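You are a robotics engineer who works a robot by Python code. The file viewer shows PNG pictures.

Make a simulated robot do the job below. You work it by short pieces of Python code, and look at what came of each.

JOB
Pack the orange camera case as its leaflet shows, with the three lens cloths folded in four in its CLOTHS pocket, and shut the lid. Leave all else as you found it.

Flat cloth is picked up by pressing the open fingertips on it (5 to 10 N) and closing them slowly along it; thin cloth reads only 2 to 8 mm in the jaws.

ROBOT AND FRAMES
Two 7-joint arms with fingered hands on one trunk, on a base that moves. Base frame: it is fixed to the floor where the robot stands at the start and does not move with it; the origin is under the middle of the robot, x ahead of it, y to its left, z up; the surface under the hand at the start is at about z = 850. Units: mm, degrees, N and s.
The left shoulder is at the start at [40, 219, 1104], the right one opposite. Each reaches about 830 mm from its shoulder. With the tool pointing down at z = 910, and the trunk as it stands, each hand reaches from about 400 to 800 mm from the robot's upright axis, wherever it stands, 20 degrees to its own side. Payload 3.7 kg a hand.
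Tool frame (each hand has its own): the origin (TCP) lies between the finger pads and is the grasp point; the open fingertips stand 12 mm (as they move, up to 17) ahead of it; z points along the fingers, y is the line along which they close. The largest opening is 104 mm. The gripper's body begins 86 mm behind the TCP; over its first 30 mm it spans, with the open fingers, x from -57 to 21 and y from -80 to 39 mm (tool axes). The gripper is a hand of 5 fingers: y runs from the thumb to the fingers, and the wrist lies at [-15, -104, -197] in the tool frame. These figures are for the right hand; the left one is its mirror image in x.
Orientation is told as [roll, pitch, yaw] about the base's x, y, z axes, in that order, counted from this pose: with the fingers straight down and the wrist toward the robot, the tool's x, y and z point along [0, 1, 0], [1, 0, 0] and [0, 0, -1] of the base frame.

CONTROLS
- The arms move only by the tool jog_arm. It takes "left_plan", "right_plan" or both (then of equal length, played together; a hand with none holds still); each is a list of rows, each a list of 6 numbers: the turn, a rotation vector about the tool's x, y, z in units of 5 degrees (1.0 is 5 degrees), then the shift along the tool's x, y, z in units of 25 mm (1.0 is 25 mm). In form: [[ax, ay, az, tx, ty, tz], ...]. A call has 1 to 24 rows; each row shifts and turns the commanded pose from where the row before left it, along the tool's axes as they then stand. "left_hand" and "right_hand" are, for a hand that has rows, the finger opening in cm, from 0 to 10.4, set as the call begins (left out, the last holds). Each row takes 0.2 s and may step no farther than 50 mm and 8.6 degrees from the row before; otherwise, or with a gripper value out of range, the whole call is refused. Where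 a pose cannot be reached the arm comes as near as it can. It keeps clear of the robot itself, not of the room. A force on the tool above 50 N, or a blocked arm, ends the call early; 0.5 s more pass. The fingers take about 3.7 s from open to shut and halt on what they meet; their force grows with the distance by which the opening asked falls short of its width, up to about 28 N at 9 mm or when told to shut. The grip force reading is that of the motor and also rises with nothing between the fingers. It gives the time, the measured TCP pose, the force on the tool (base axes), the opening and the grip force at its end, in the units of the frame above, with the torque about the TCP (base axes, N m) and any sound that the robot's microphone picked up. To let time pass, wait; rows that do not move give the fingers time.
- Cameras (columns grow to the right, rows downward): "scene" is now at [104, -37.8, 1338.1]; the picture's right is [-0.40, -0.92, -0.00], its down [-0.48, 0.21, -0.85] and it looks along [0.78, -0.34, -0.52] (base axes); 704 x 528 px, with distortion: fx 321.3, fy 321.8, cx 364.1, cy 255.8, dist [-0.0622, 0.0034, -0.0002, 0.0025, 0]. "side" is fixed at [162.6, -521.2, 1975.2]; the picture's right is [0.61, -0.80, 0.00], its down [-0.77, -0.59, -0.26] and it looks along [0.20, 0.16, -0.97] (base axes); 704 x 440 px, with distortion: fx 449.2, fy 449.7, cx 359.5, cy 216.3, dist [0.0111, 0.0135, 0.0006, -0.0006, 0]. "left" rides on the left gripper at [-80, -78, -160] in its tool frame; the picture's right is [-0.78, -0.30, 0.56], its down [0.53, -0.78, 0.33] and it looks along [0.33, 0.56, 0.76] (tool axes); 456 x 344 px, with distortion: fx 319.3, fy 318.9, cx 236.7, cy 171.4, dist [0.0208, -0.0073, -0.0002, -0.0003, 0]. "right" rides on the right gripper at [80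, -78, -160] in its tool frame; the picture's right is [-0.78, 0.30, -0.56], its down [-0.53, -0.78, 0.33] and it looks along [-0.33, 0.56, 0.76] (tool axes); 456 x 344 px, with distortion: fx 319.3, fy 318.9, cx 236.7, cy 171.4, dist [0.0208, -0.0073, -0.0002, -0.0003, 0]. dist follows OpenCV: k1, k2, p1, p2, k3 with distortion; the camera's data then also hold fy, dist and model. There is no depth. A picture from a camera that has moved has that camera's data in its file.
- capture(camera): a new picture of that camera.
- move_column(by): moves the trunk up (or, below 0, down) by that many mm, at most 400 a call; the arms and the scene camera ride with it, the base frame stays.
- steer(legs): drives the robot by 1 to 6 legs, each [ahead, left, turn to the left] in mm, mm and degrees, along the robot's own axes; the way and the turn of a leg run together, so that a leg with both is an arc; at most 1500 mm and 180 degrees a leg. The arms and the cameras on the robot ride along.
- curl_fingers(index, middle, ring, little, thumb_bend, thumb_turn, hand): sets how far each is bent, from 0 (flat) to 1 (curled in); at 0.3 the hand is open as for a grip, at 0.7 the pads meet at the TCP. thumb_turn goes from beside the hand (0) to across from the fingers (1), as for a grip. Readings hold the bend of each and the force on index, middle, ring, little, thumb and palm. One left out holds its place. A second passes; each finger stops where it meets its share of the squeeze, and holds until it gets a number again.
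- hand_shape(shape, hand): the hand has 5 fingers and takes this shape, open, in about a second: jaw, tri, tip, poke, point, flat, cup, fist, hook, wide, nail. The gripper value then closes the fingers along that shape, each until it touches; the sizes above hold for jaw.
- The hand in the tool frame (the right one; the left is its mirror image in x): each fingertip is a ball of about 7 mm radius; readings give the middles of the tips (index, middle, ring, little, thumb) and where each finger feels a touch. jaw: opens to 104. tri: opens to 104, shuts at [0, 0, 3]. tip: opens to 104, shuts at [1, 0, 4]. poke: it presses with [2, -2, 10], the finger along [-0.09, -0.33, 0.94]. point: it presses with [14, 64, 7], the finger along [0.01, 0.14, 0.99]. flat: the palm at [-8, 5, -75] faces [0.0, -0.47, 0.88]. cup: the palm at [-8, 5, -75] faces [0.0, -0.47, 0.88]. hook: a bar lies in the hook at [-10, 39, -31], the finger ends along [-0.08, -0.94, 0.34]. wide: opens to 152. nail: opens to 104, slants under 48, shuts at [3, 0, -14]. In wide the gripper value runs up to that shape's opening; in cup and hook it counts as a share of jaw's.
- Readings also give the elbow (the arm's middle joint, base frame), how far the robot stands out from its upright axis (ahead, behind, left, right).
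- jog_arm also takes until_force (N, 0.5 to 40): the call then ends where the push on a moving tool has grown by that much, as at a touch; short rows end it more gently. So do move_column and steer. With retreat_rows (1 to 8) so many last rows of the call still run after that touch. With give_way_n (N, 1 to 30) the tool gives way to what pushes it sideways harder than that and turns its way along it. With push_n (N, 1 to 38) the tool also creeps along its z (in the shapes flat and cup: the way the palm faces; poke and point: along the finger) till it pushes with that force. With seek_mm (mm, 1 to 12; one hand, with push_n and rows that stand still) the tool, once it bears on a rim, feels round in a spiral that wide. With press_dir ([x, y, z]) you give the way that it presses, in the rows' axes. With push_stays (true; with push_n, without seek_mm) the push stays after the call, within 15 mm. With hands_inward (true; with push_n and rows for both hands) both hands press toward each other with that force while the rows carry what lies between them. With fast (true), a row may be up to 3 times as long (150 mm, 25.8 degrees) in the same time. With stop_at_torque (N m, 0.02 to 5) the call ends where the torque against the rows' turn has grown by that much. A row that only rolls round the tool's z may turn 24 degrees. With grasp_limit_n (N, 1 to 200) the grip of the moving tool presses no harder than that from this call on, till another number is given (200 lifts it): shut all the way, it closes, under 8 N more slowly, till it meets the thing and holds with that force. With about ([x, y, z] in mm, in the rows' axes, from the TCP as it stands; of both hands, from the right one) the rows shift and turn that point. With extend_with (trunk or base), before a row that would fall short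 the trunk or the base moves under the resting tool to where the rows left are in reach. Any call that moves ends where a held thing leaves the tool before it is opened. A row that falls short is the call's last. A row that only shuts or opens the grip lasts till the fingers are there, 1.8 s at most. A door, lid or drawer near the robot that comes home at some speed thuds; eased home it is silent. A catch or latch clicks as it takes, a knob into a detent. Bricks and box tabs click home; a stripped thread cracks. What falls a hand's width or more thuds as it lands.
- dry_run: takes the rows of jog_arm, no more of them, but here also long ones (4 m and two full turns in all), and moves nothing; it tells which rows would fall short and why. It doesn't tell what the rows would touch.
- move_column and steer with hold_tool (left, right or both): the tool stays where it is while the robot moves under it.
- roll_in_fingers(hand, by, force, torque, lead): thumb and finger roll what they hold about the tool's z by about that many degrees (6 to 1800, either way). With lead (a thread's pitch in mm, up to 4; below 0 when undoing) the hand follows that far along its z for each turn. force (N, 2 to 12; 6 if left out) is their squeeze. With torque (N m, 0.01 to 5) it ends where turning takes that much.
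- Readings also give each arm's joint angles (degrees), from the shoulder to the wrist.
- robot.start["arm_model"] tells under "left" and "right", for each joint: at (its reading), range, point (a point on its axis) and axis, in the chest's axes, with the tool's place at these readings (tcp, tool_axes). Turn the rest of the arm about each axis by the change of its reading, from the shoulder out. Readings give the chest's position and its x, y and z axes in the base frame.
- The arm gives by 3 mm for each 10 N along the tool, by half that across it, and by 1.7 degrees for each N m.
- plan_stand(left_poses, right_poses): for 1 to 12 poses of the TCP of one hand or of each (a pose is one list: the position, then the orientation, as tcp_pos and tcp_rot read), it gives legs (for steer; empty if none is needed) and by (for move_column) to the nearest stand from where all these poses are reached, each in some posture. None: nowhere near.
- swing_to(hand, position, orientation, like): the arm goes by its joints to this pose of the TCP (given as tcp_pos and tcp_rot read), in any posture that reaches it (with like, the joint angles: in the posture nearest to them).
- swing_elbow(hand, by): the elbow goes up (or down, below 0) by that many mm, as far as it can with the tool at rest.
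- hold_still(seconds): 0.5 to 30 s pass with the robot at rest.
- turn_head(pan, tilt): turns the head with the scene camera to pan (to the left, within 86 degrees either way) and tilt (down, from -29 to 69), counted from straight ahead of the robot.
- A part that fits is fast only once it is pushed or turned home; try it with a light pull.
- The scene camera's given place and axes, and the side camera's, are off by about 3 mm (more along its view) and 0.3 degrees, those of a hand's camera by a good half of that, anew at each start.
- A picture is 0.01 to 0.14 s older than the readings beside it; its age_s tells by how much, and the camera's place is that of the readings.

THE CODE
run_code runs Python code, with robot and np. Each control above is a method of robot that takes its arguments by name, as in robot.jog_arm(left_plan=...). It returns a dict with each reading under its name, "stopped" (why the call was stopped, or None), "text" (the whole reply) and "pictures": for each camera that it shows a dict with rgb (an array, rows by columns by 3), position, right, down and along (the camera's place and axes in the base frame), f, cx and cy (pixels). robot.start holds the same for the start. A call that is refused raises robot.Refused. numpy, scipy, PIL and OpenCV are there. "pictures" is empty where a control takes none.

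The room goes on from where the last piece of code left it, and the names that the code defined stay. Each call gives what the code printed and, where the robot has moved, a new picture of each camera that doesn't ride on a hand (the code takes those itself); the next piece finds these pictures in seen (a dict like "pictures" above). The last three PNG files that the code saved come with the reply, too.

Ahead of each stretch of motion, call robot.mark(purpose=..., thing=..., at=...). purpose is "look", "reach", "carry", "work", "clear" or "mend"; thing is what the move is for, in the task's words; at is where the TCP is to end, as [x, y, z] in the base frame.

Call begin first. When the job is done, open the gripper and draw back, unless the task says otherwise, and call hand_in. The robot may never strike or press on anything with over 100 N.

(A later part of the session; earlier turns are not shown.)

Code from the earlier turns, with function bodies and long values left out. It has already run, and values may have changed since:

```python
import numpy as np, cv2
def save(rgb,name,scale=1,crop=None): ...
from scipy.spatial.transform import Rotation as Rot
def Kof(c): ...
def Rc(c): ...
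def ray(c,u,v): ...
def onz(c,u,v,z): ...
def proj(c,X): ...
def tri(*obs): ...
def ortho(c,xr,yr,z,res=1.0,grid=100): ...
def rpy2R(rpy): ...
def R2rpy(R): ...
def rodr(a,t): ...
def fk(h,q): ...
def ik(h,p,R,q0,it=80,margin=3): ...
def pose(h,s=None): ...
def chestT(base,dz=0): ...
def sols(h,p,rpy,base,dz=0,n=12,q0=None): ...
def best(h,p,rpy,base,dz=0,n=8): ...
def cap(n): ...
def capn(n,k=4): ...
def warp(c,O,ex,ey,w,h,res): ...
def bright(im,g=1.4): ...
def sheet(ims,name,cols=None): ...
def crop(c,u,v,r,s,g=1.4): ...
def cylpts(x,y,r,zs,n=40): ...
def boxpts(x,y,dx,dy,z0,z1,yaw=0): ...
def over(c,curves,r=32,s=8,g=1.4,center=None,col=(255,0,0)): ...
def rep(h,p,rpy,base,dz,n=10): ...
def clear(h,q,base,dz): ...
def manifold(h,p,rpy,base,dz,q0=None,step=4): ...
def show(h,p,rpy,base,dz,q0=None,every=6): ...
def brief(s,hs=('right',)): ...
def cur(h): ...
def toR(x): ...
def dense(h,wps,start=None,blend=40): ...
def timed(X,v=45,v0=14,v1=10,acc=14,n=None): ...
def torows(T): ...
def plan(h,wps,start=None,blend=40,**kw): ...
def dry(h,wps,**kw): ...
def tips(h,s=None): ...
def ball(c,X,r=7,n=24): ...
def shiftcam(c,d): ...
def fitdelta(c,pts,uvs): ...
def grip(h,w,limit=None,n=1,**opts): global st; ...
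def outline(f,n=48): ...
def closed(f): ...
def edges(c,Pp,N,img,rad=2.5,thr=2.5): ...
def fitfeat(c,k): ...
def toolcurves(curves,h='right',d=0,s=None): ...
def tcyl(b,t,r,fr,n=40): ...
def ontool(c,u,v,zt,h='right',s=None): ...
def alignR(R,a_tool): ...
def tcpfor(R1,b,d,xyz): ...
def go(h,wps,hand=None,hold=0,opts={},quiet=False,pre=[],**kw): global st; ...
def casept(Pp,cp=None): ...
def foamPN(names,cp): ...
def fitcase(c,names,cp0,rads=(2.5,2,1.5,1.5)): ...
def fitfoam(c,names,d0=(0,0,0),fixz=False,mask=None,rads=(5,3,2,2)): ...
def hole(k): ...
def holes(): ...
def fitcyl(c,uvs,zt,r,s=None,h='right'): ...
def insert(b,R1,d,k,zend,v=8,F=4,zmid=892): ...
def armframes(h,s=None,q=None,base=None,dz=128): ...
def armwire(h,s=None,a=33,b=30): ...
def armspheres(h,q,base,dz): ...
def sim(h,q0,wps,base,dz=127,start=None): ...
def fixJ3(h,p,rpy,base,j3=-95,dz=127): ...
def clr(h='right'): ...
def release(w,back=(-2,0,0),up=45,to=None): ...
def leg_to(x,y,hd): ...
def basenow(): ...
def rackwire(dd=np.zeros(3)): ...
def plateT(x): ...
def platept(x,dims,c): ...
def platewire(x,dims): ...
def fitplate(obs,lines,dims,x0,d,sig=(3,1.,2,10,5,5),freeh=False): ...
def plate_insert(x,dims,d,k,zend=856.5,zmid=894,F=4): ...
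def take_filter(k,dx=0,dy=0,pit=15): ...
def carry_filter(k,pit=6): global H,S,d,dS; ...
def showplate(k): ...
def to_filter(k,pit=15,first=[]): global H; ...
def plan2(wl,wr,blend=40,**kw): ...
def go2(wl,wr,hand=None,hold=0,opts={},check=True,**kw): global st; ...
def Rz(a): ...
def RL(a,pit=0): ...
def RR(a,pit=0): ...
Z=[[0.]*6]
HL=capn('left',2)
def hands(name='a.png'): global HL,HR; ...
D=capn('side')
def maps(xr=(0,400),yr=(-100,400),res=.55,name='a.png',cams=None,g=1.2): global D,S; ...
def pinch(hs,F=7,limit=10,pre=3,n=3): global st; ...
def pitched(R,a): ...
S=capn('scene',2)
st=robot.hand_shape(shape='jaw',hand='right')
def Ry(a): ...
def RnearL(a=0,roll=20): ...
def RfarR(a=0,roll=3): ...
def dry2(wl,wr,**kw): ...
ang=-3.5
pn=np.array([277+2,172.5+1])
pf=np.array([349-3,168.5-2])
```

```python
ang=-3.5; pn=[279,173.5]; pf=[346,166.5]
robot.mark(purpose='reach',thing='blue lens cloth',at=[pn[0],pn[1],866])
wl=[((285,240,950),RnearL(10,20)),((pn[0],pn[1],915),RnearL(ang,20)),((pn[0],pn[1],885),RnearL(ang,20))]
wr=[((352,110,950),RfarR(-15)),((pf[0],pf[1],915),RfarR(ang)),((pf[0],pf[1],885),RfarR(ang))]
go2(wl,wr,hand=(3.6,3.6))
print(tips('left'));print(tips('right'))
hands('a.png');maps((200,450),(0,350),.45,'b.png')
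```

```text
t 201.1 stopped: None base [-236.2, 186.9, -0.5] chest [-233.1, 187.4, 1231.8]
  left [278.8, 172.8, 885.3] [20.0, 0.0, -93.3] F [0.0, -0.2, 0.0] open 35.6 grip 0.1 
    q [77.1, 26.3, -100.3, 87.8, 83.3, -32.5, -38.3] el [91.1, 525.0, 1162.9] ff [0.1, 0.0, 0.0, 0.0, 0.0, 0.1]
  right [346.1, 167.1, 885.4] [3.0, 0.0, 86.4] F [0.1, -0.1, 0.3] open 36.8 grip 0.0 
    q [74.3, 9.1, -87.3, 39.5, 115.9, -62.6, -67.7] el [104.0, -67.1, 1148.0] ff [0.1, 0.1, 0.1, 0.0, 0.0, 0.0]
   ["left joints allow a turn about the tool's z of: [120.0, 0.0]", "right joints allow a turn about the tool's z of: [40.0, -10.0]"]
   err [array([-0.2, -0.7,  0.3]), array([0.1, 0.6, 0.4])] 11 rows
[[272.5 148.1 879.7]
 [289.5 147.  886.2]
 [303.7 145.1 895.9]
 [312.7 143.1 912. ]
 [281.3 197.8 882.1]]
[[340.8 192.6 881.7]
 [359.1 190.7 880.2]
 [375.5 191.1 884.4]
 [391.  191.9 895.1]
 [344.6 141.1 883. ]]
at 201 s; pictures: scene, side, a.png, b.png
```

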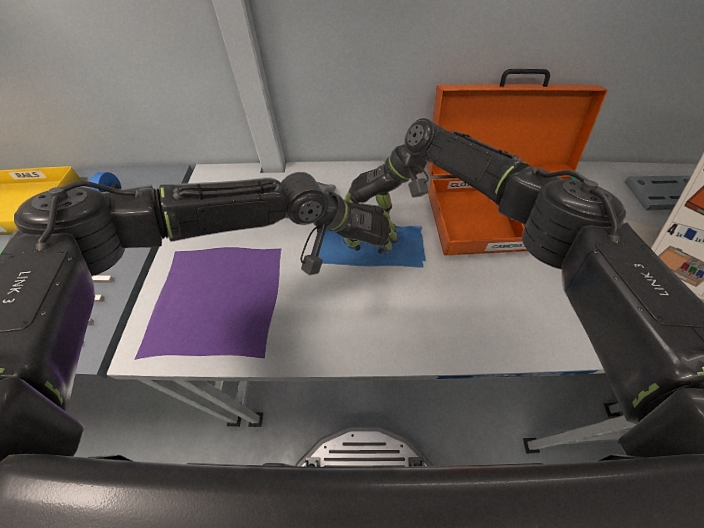

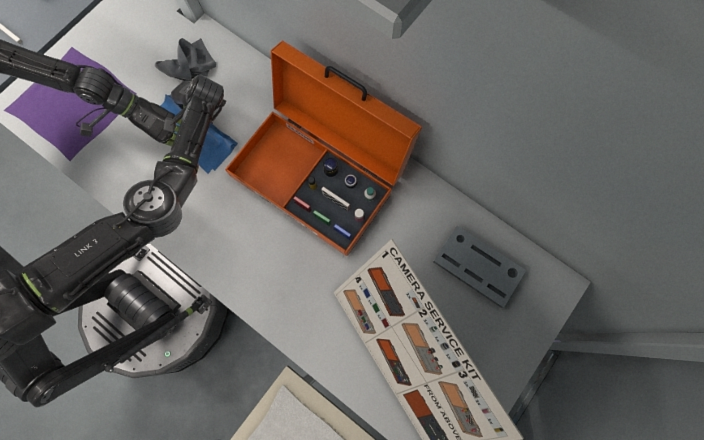

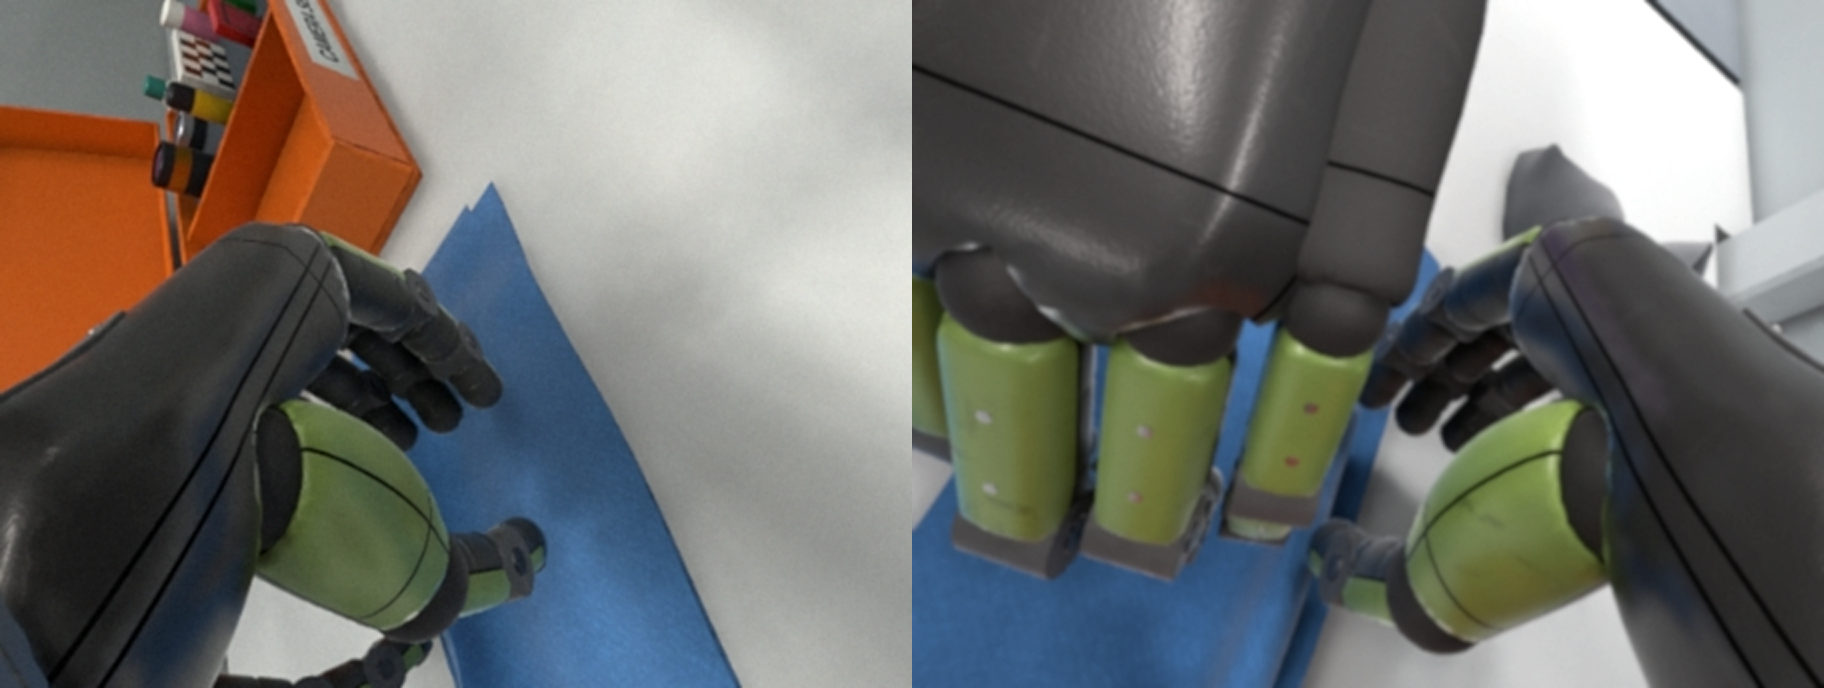

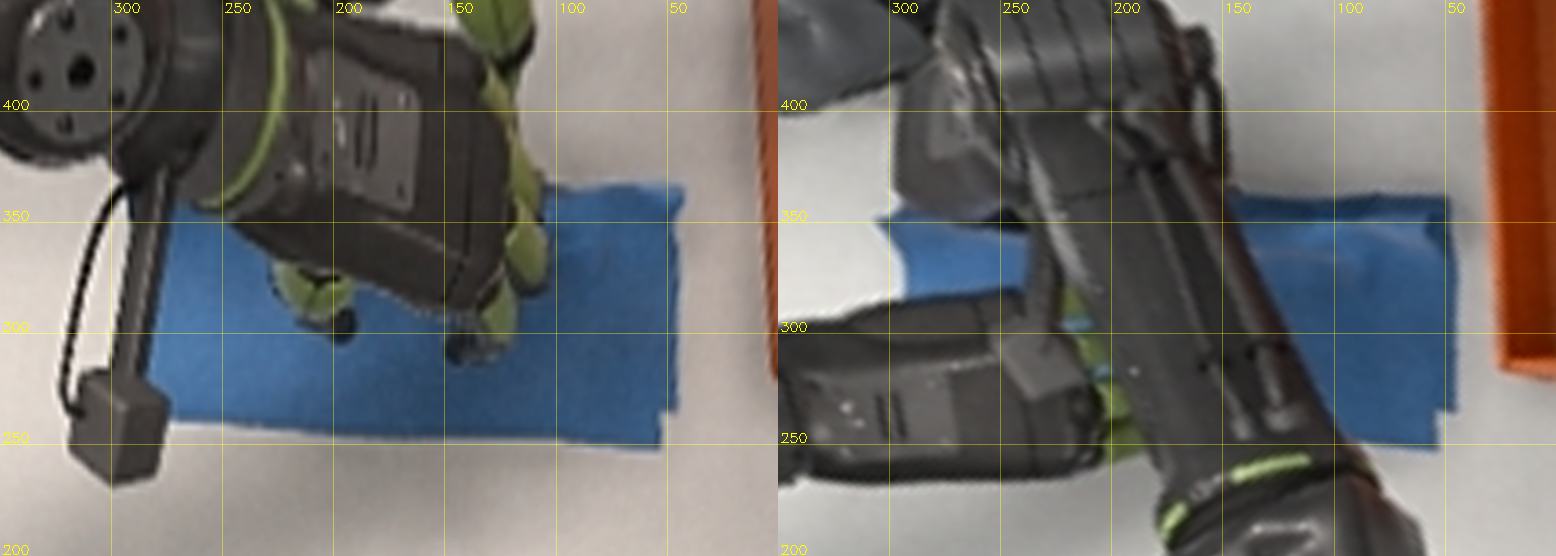

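```python
go2([((pn[0]-1,pn[1],867),None)],[((pf[0],pf[1],867),None)],v=10)
robot.mark(purpose='work',thing='blue lens cloth (pinch for second fold)',at=[pn[0],pn[1],861])
pinch(('left','right'),F=7,limit=10)
hands('a.png');maps((200,450),(0,350),.45,'b.png')
```

```text
t 201.9 stopped: None base [-236.2, 186.9, -0.5] chest [-233.0, 187.6, 1231.8]
  left [278.2, 173.9, 866.5] [20.0, 0.0, -93.4] F [0.0, -0.2, 0.0] open 35.6 grip 0.1 
    q [75.0, 25.8, -100.6, 86.2, 82.6, -31.1, -39.5] el [89.0, 523.2, 1153.1] ff [0.0, 0.0, 0.0, 0.0, 0.1, 0.0]
  right [346.0, 166.3, 867.2] [3.0, 0.0, 86.4] F [-0.4, -0.2, 0.9] open 36.8 grip 0.0 
    q [72.4, 7.7, -86.5, 36.1, 115.6, -62.3, -70.3] el [101.8, -59.2, 1137.9] ff [0.1, 0.0, 0.0, 0.0, 0.0, 0.0]
   ["left joints allow a turn about the tool's z of: [120.0, 0.0]", "right joints allow a turn about the tool's z of: [30.0, 0.0]"]
   err [array([ 0.2,  0.4, -0.5]), array([ 0. , -0.2,  0.2])] 2 rows
left pressed [280.3, 172.3, 863.8] [-0.7, 0.4, 7.4]
right pressed [344.3, 166.5, 860.9] [0.1, -0.3, 0.4]
t 205.7 stopped: None base [-236.2, 186.9, -0.5] chest [-235.5, 187.5, 1231.7]
  left [280.2, 171.9, 864.0] [20.1, -0.3, -93.4] F [-1.7, -0.1, 7.6] open 0.0 grip 9.9 
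    q [74.3, 25.2, -100.2, 84.6, 83.9, -30.8, -41.5] el [89.1, 520.2, 1149.1] ff [0.0, 0.0, 0.1, 0.1, 0.0, 0.1]
  right [345.1, 167.0, 860.7] [2.9, -0.1, 86.3] F [-0.6, -1.0, 6.3] open 0.0 grip 9.7 
    q [71.6, 6.6, -86.0, 34.0, 115.3, -62.3, -71.7] el [100.9, -52.9, 1134.2] ff [0.1, 0.1, 0.0, 0.0, 0.0, 0.0]
   ["left joints allow a turn about the tool's z of: [110.0, 0.0]", "right joints allow a turn about the tool's z of: [30.0, 0.0]"]
left [[-4.3, 3.1, 3.3], [10.7, 2.0, 4.2], [28.7, 0.0, 0.3], [43.6, 1.9, -11.6], [0.8, -3.4, 4.1]]
right [[7.1, 4.0, 3.7], [-11.6, 2.6, 5.3], [-27.8, 0.4, 0.5], [-43.1, 0.9, -13.1], [1.0, -10.3, 4.5]]
at 207 s; pictures: scene, side, a.png, b.png
```

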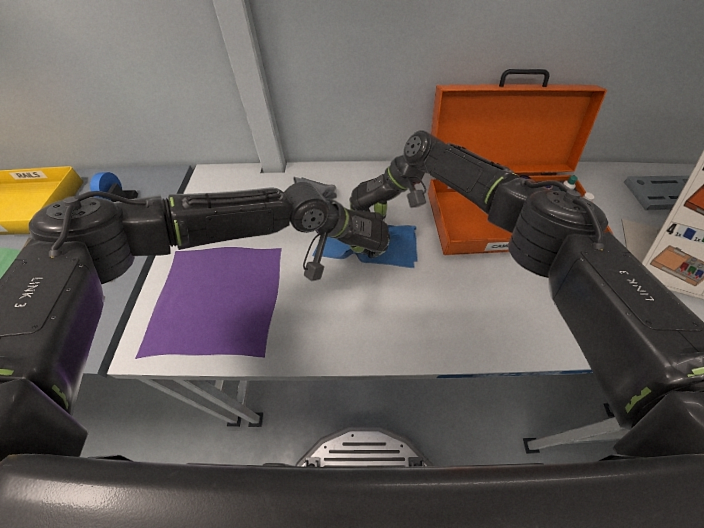

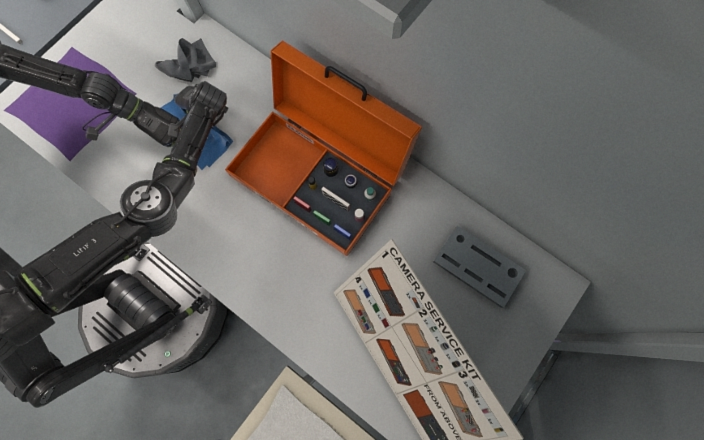

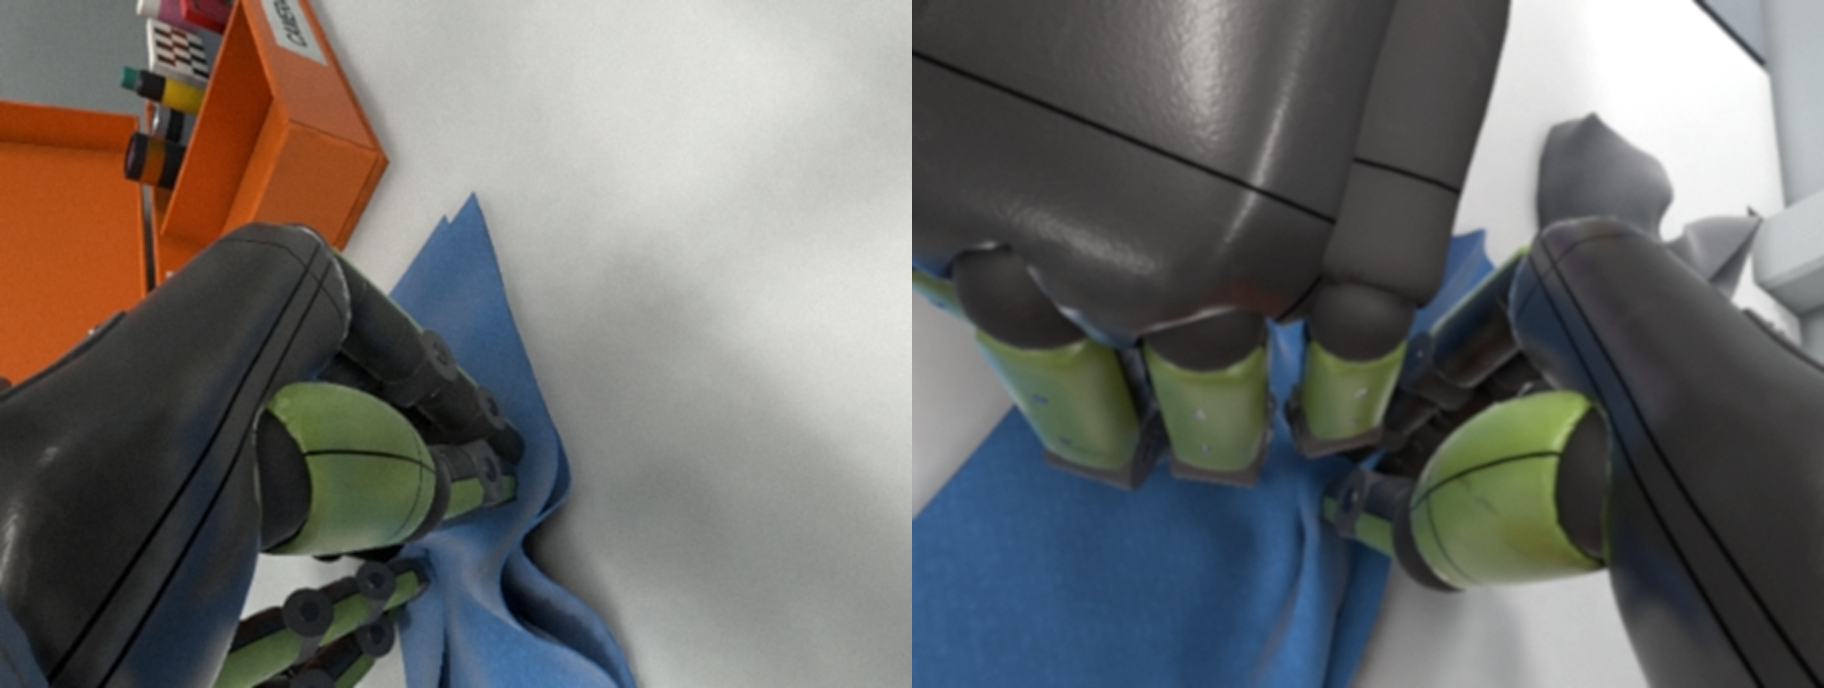

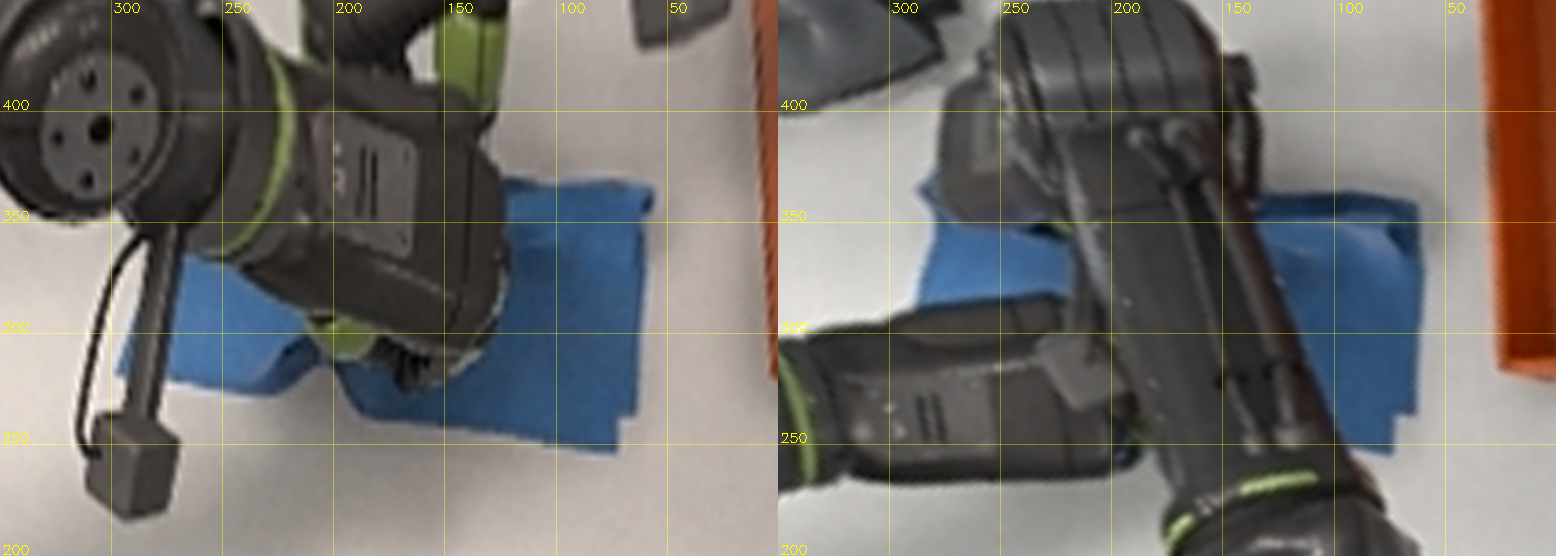

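```python
sheet([bright(ortho(HL,(230,370),(50,310),852,.25,20),1.3),bright(ortho(S,(230,370),(50,310),852,.25,20),1.3)],'a.png',cols=1)
sheet([crop(HL,270,270,70,6),crop(S,360,250,42,10)],'b.png')
print(tips('left'));print(tips('right'))
for k in st:
    if 'touch' in k or 'finger' in k or 'bend' in k: print(k,st[k])
```

```text
[[277.1 169.  859.4]
 [291.6 169.2 863.7]
 [307.2 170.3 873.6]
 [317.  167.9 889.9]
 [282.6 175.1 860.4]]
[[338.1 171.5 857.4]
 [356.6 168.9 854.8]
 [372.8 165.6 858.8]
 [388.8 165.1 871.6]
 [343.2 156.8 856.2]]
left_bend [0.7, 0.71, 0.71, 0.72, 0.7, 1.0]
left_finger forces [0.0, 0.0, 0.1, 0.1, 0.0, 0.1]
left_fingertips [[-4.3, 3.1, 3.3], [10.7, 2.0, 4.2], [28.7, 0.0, 0.3], [43.6, 1.9, -11.6], [0.8, -3.4, 4.1]]
right_bend [0.69, 0.71, 0.72, 0.72, 0.7, 1.0]
right_finger forces [0.1, 0.1, 0.0, 0.0, 0.0, 0.0]
right_fingertips [[7.1, 4.0, 3.7], [-11.6, 2.6, 5.3], [-27.8, 0.4, 0.5], [-43.1, 0.9, -13.1], [1.0, -10.3, 4.5]]
at 207 s; pictures: a.png, b.png
```

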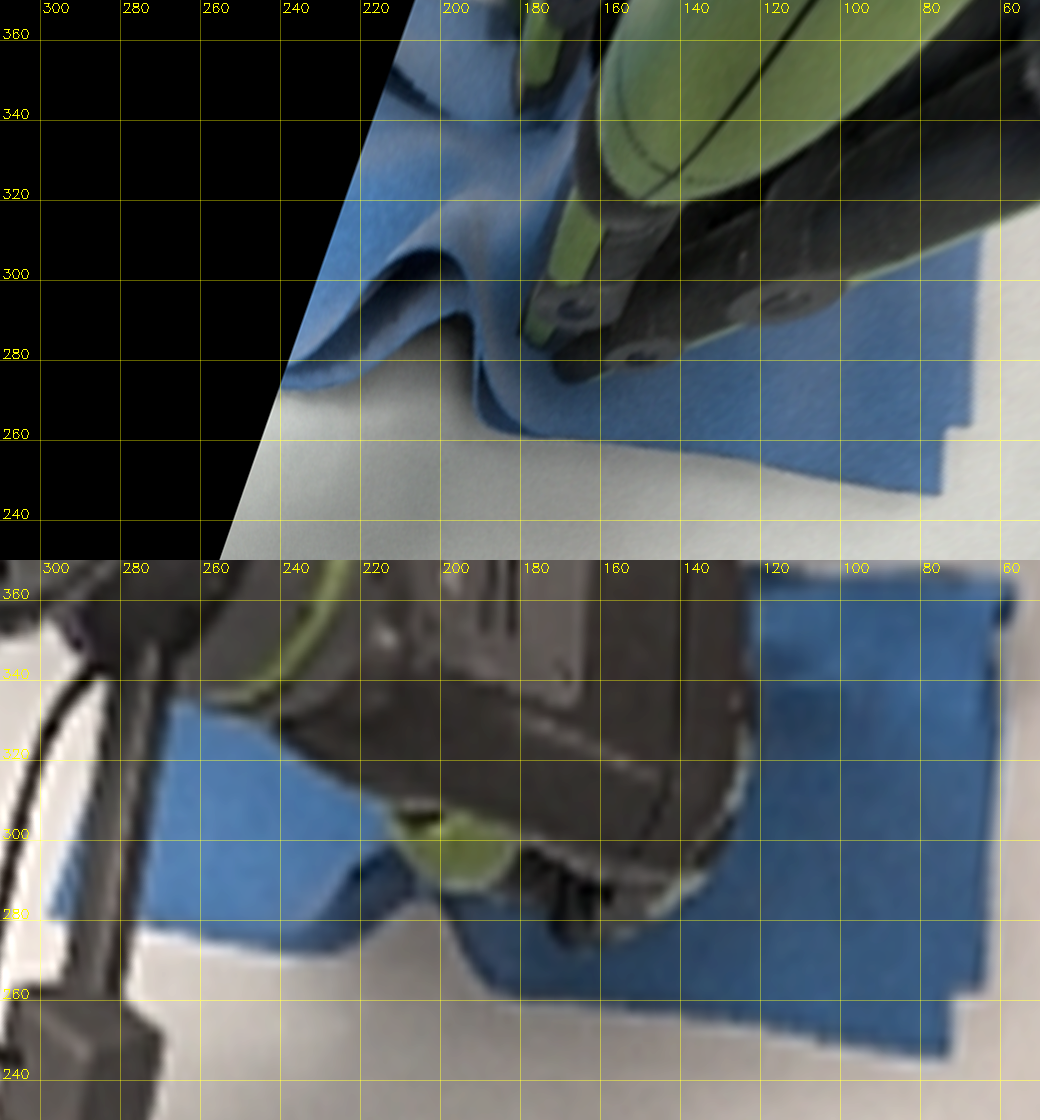

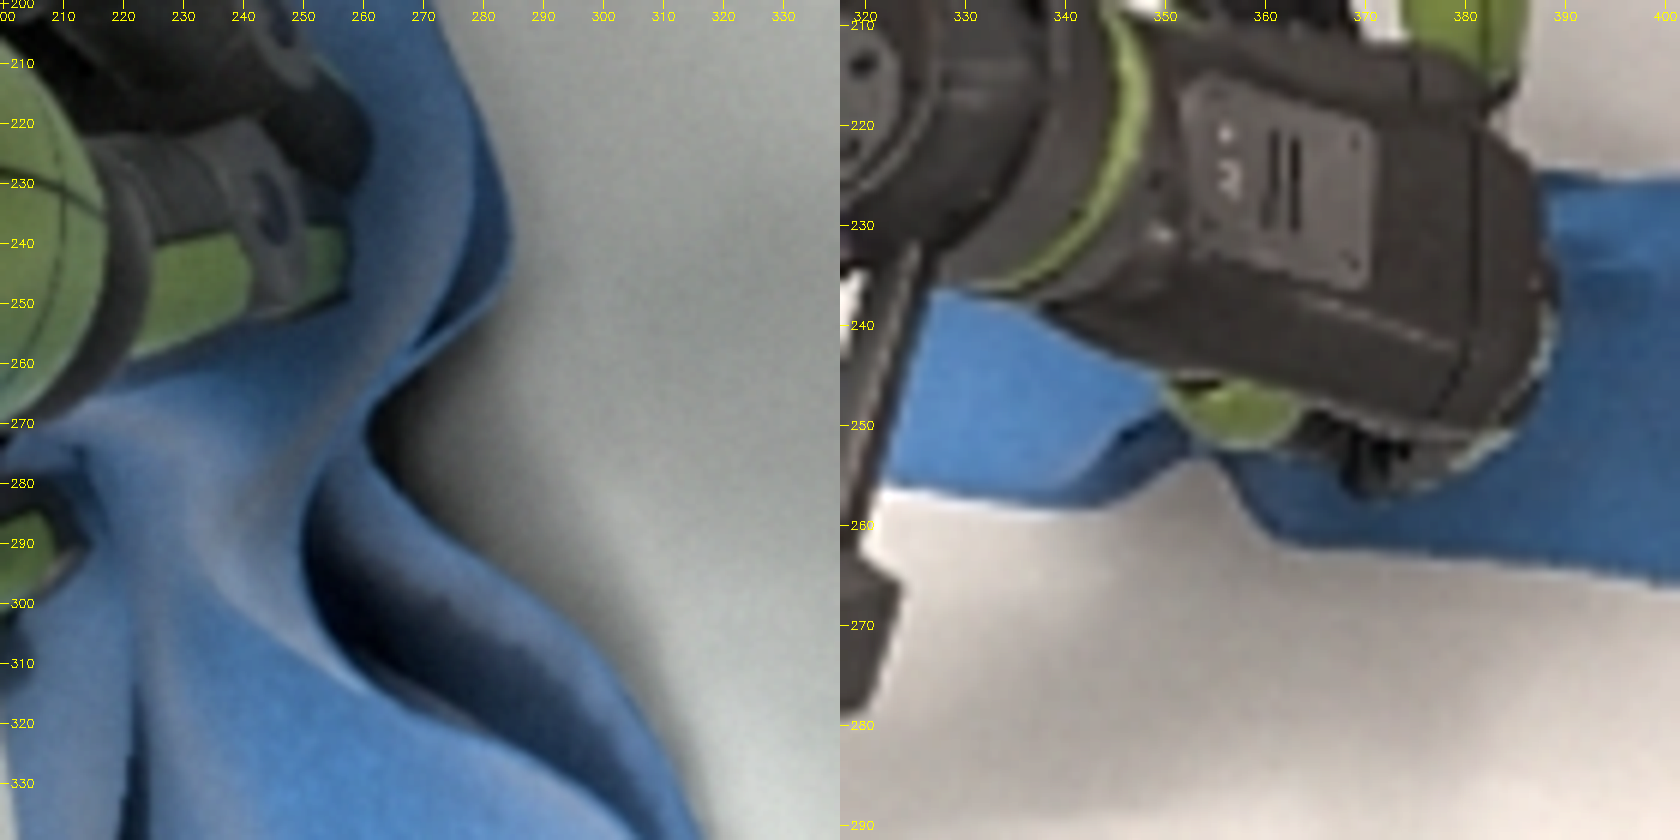

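```python
robot.mark(purpose='mend',thing='blue lens cloth (left pinch missed)',at=[283,173,863])
st=robot.jog_arm(left_plan=Z*3,left_hand=3.6,push_n=6);brief(st,('left','right'))
print(tips('left'));print(tips('right'))
hands('a.png');S=capn('scene',3)
sheet([bright(ortho(HL,(230,370),(30,310),852,.25,20),1.3),bright(ortho(S,(230,370),(30,310),852,.25,20),1.3)],'b.png',cols=1)
```

```text
t 208.9 stopped: None base [-236.2, 186.8, -0.5] chest [-235.0, 187.1, 1231.7]
  left [280.9, 171.3, 862.8] [20.3, -0.9, -93.8] F [-0.2, -2.1, 7.2] open 33.2 grip 0.0 
    q [73.8, 25.4, -99.8, 84.4, 84.9, -30.4, -43.2] el [89.0, 520.8, 1147.2] ff [2.6, 0.0, 0.0, 0.1, 0.1, 0.1]
  right [345.2, 166.9, 860.7] [2.9, -0.1, 86.3] F [-0.6, -0.6, 6.2] open 0.0 grip 9.5 
    q [71.7, 6.7, -86.0, 34.1, 115.3, -62.3, -71.6] el [100.9, -52.9, 1134.2] ff [0.0, 0.1, 0.0, 0.1, 0.0, 0.0]
   ["left joints allow a turn about the tool's z of: [110.0, 0.0]"]
[[275.5 143.  859.1]
 [291.6 149.6 864.2]
 [305.8 147.  873.2]
 [316.  144.2 889.4]
 [282.8 188.3 860.7]]
[[338.2 171.4 857.4]
 [356.7 168.8 854.8]
 [372.9 165.5 858.8]
 [388.9 165.  871.6]
 [343.3 156.7 856.2]]
at 209 s; pictures: scene, side, a.png, b.png
```

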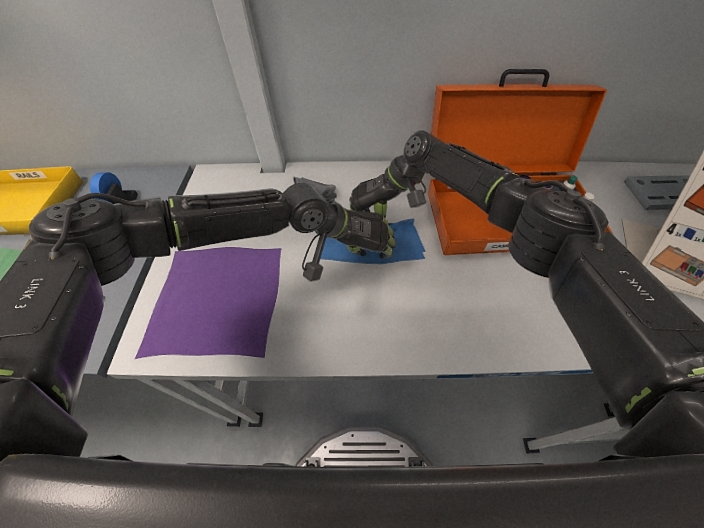

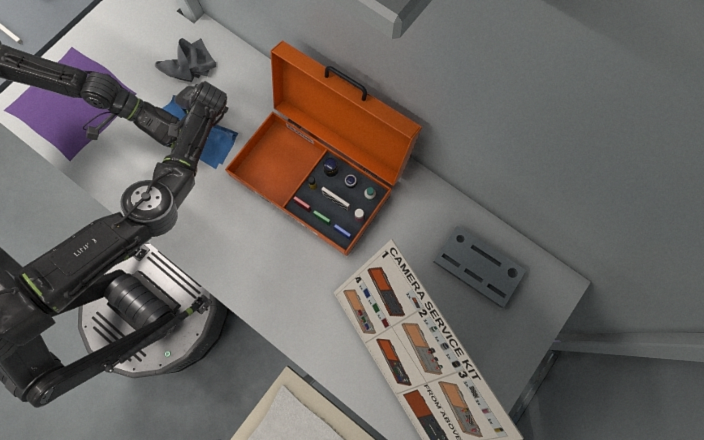

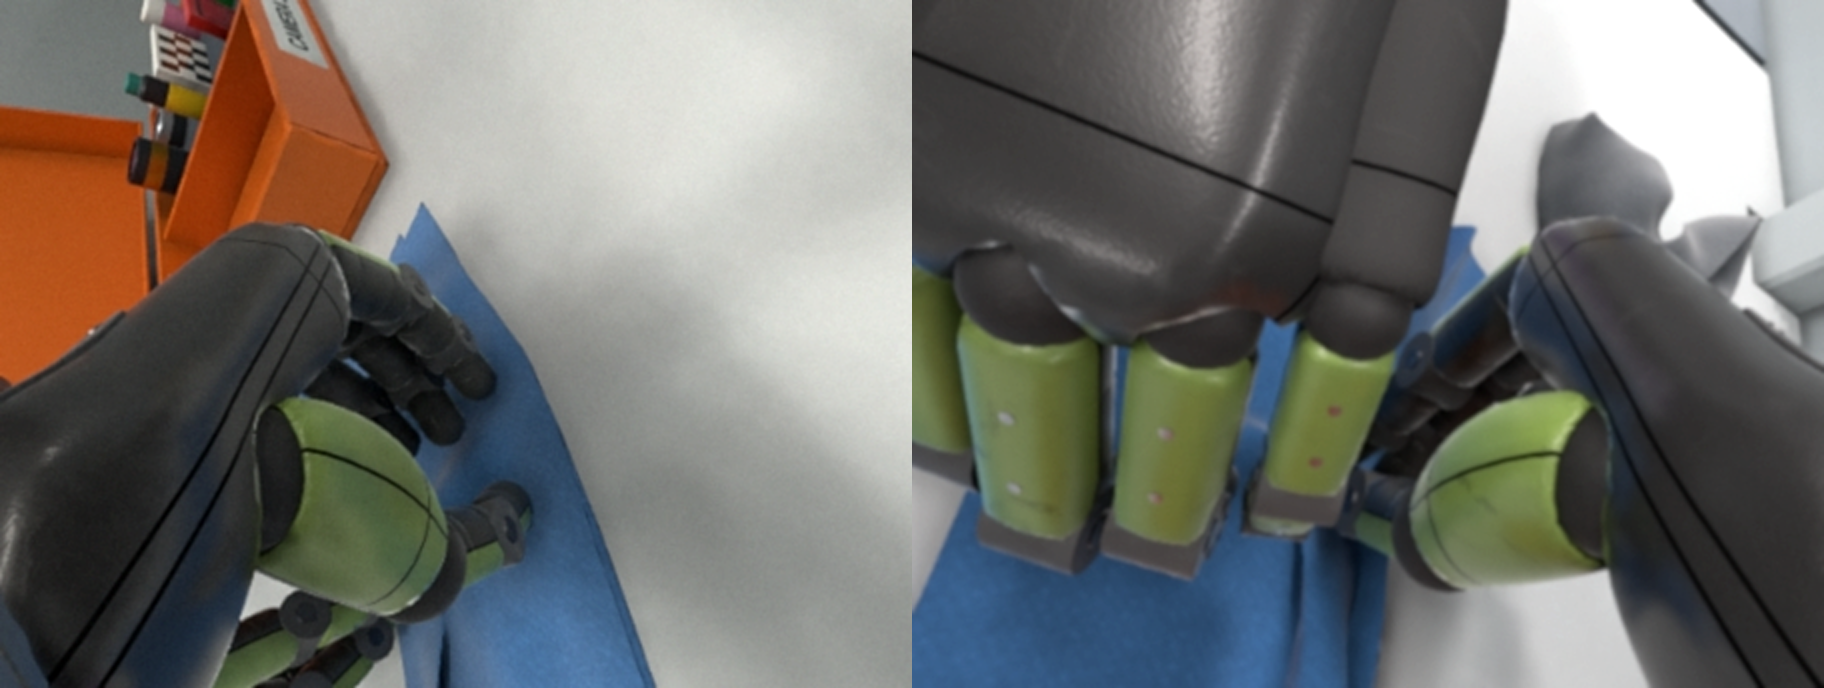

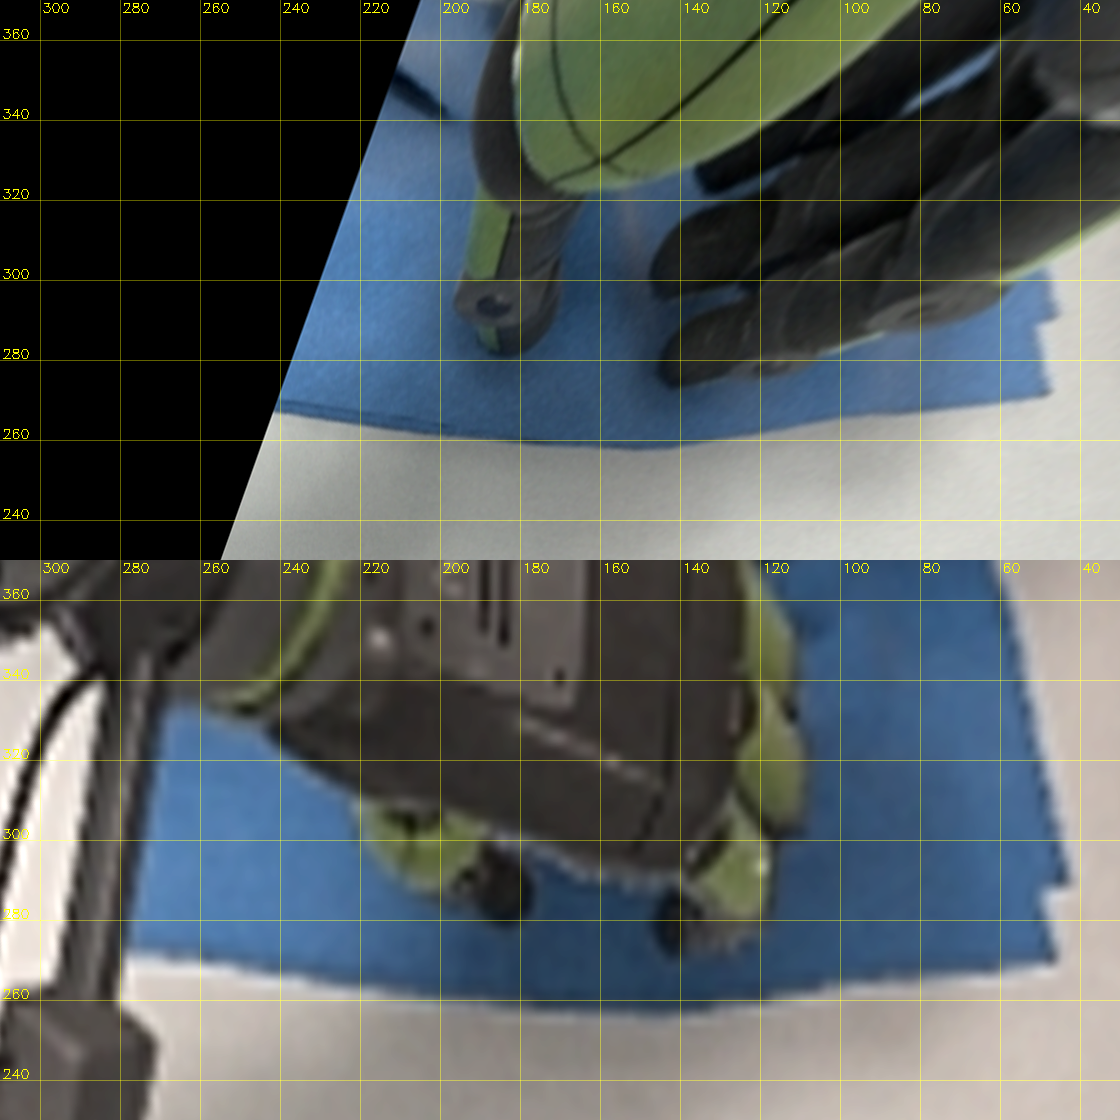

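```python
def Rx(a): return Rot.from_euler('x',a,degrees=True).as_matrix()
RN=Rx(-3.8)@RnearL(ang,18)
go('left',[((281,171.5,868),RN)],v=6)
print(tips('left'))
pinch(('left',),F=9,limit=10)
print(tips('left'));print(st['right_fingertips'],st['right_ft_force'])
hands('a.png');S=capn('scene',3)
sheet([bright(ortho(HL,(230,370),(30,310),852,.25,20),1.3),bright(ortho(S,(230,370),(30,310),852,.25,20),1.3)],'b.png',cols=1)
```

```text
t 210.2 stopped: None base [-236.2, 186.9, -0.5] chest [-234.4, 187.1, 1231.6]
  left [280.7, 173.9, 864.6] [18.2, -2.8, -93.3] F [0.2, 0.0, -0.1] open 34.0 grip 0.1 
    q [72.7, 26.2, -97.7, 83.5, 90.0, -31.3, -47.4] el [85.0, 525.0, 1141.9] ff [0.0, 0.0, 0.1, 0.0, 0.0, 0.1]
   ["left joints allow a turn about the tool's z of: [120.0, 0.0]"]
   err [-0.3  2.4 -3.4] 4 rows
[[274.2 150.2 859.9]
 [291.2 148.6 865.9]
 [305.9 146.  875.1]
 [316.5 144.5 891.1]
 [283.7 199.3 860.4]]
left pressed [282.6, 173.6, 863.3] [-2.4, 1.2, 8.6]
t 213.6 stopped: None base [-236.2, 186.9, -0.5] chest [-235.5, 186.9, 1231.8]
  left [283.9, 171.4, 862.9] [18.4, -3.2, -93.4] F [-0.4, -2.0, 9.6] open 0.0 grip 9.9 
    q [72.0, 25.6, -97.1, 82.1, 90.9, -31.2, -49.1] el [86.0, 522.2, 1138.9] ff [0.0, 0.1, 0.0, 0.1, 1.9, 0.0]
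   ["left joints allow a turn about the tool's z of: [120.0, 0.0]"]
left [[-6.4, 1.9, 4.7], [11.5, 1.3, 3.6], [28.0, 0.0, -0.1], [42.9, 0.8, -12.4], [2.0, -10.3, 4.2]]
[[279.2 169.4 856.5]
 [295.9 169.4 863.2]
 [310.4 170.3 871.8]
 [320.7 169.8 888.2]
 [287.7 181.3 859. ]]
[[7.1, 4.0, 3.7], [-11.6, 2.6, 5.3], [-27.8, 0.4, 0.5], [-43.1, 0.9, -13.1], [1.0, -10.3, 4.5]] [0.1, -0.3, 5.7]
at 214 s; pictures: scene, side, a.png, b.png
```

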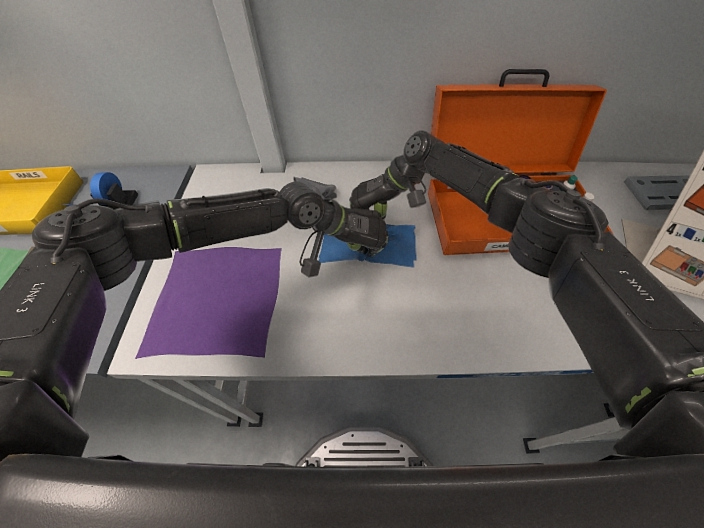

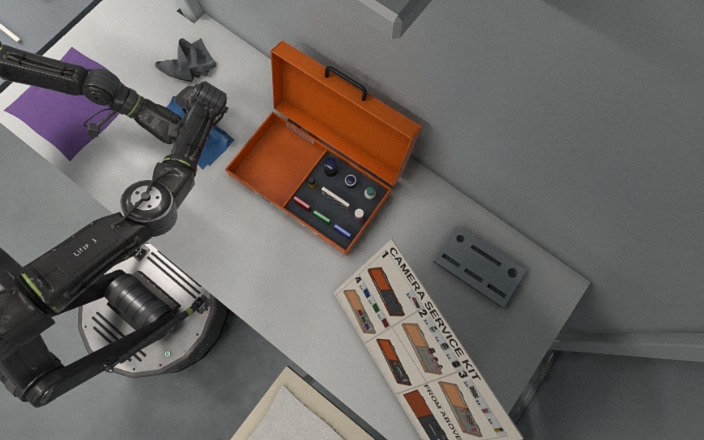

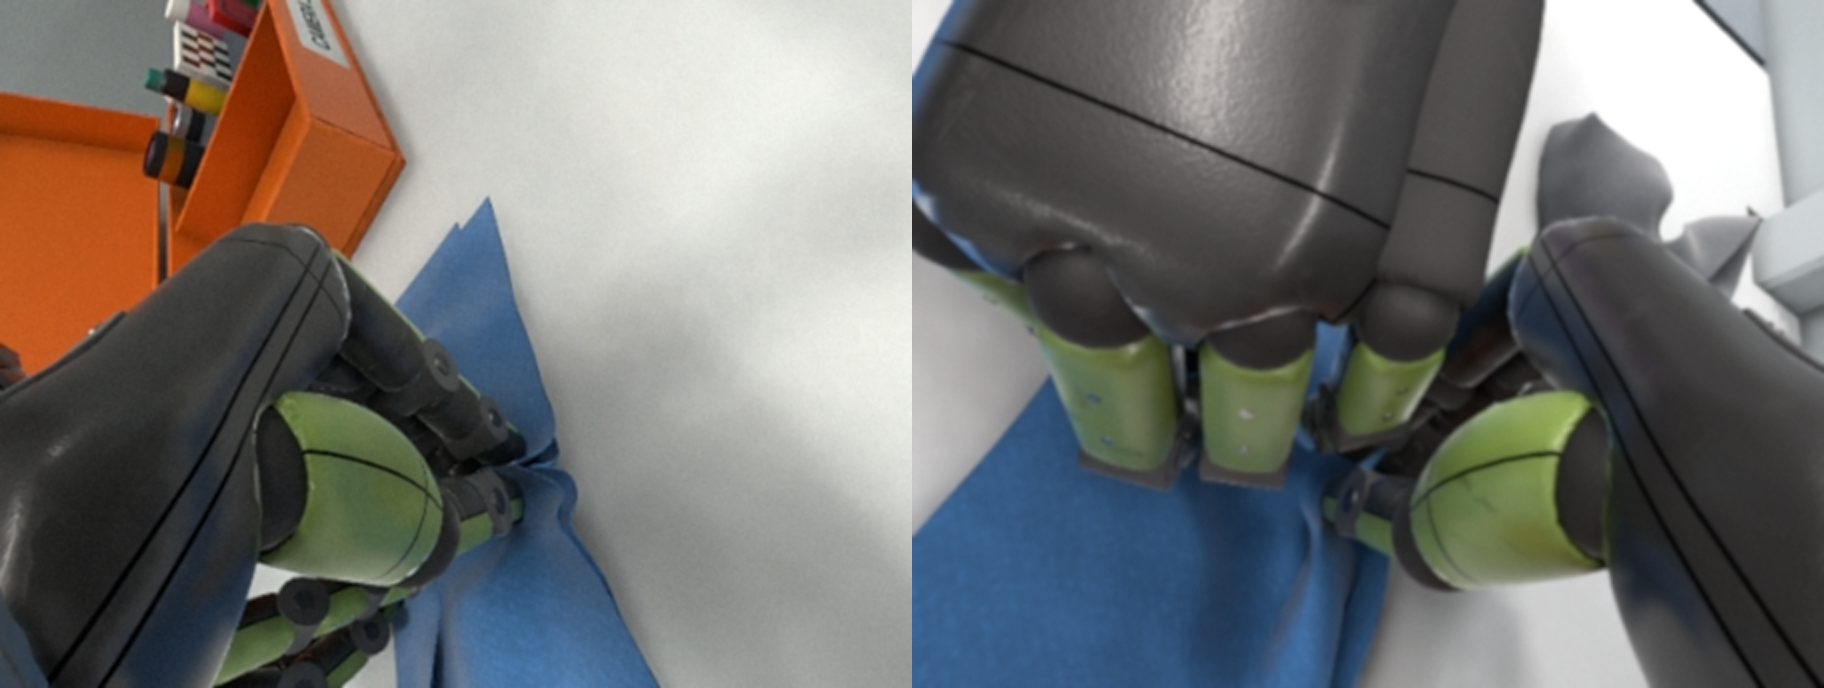

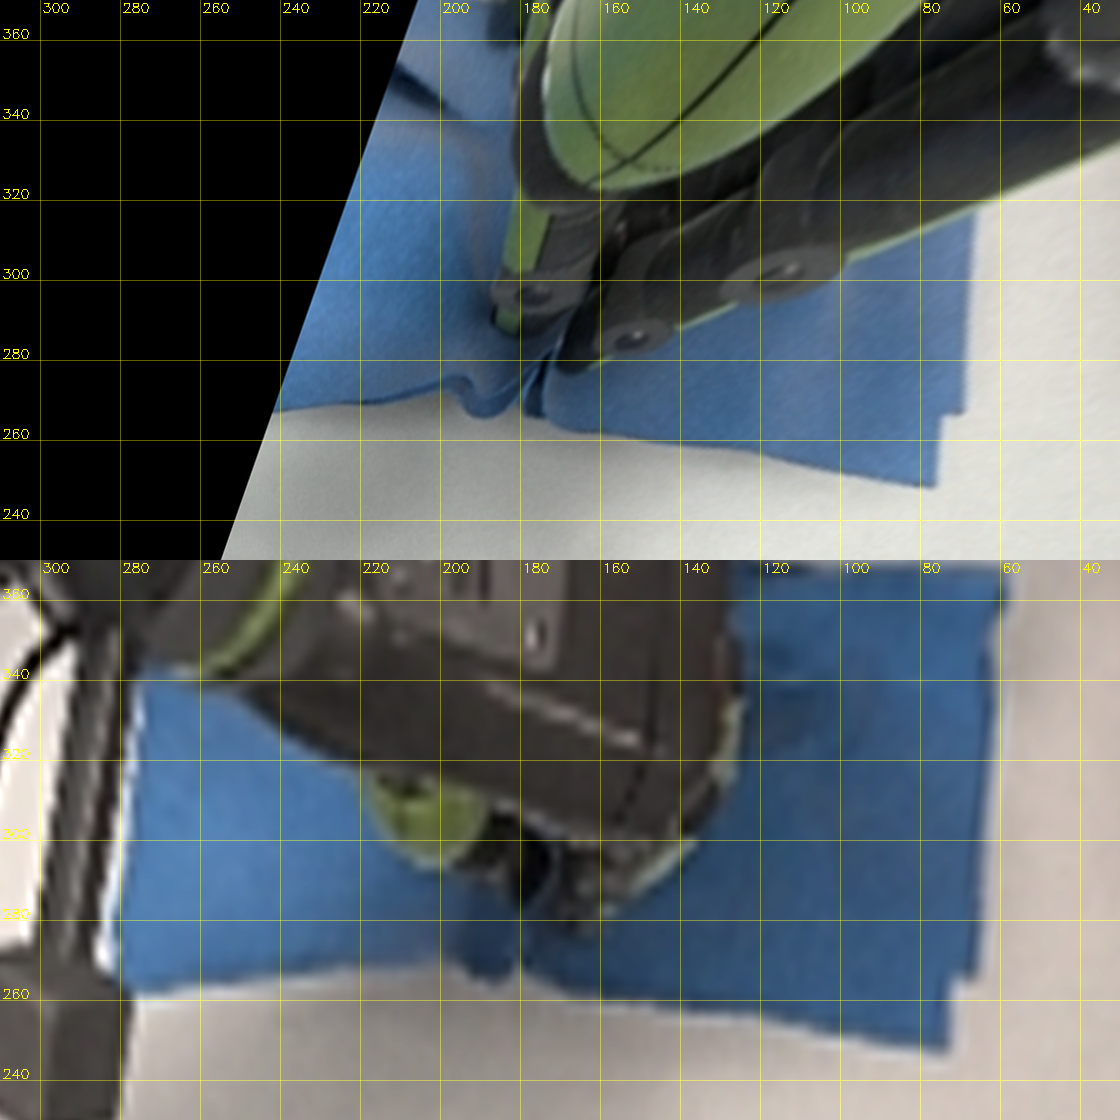

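```python
pl,_=pose('left');pr,_=pose('right')
robot.mark(purpose='work',thing='blue lens cloth (second fold)',at=[pl[0],pl[1],1010])
go2([(pl+[0,0,150],None)],[(pr+[0,0,150],None)],v=18,v0=5)
print(st['left_fingertips'],st['right_fingertips'])
hands('a.png');S=capn('scene',3);D=capn('side',3)
sheet([crop(S,370,210,70,6),crop(D,170,110,70,6)],'b.png')
```

```text
t 215.9 stopped: None base [-236.2, 186.8, -0.5] chest [-233.1, 187.3, 1231.1]
  left [283.5, 173.3, 1007.8] [18.2, -2.9, -93.3] F [0.2, -0.4, 0.0] open 0.0 grip 4.6 
    q [87.3, 29.7, -92.7, 92.6, 95.6, -43.3, -39.1] el [91.1, 543.1, 1216.8] ff [0.0, 0.0, 0.1, 0.0, 0.0, 0.0]
  right [344.7, 165.5, 1008.0] [3.0, -0.1, 86.3] F [0.3, 0.0, 0.2] open 0.0 grip 10.2 
    q [85.6, 14.6, -85.6, 51.3, 116.2, -69.1, -55.5] el [109.9, -96.0, 1209.1] ff [0.1, 0.0, 0.1, 0.0, 0.1, 0.0]
   ["left joints allow a turn about the tool's z of: [140.0, -190.0]", "right joints allow a turn about the tool's z of: [110.0, -20.0]"]
   err [array([-0.4,  1.9, -5.1]), array([-0.4, -1.4, -2.7])] 9 rows
[[-7.2, 2.1, 4.3], [12.2, 1.1, 5.1], [28.0, 0.0, -0.1], [42.9, 0.8, -12.4], [1.3, -9.7, 4.0]] [[7.1, 3.6, 4.3], [-11.6, 2.6, 5.3], [-27.8, 0.4, 0.5], [-43.1, 0.9, -13.1], [1.0, -10.3, 4.5]]
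at 217 s; pictures: scene, side, a.png, b.png
```

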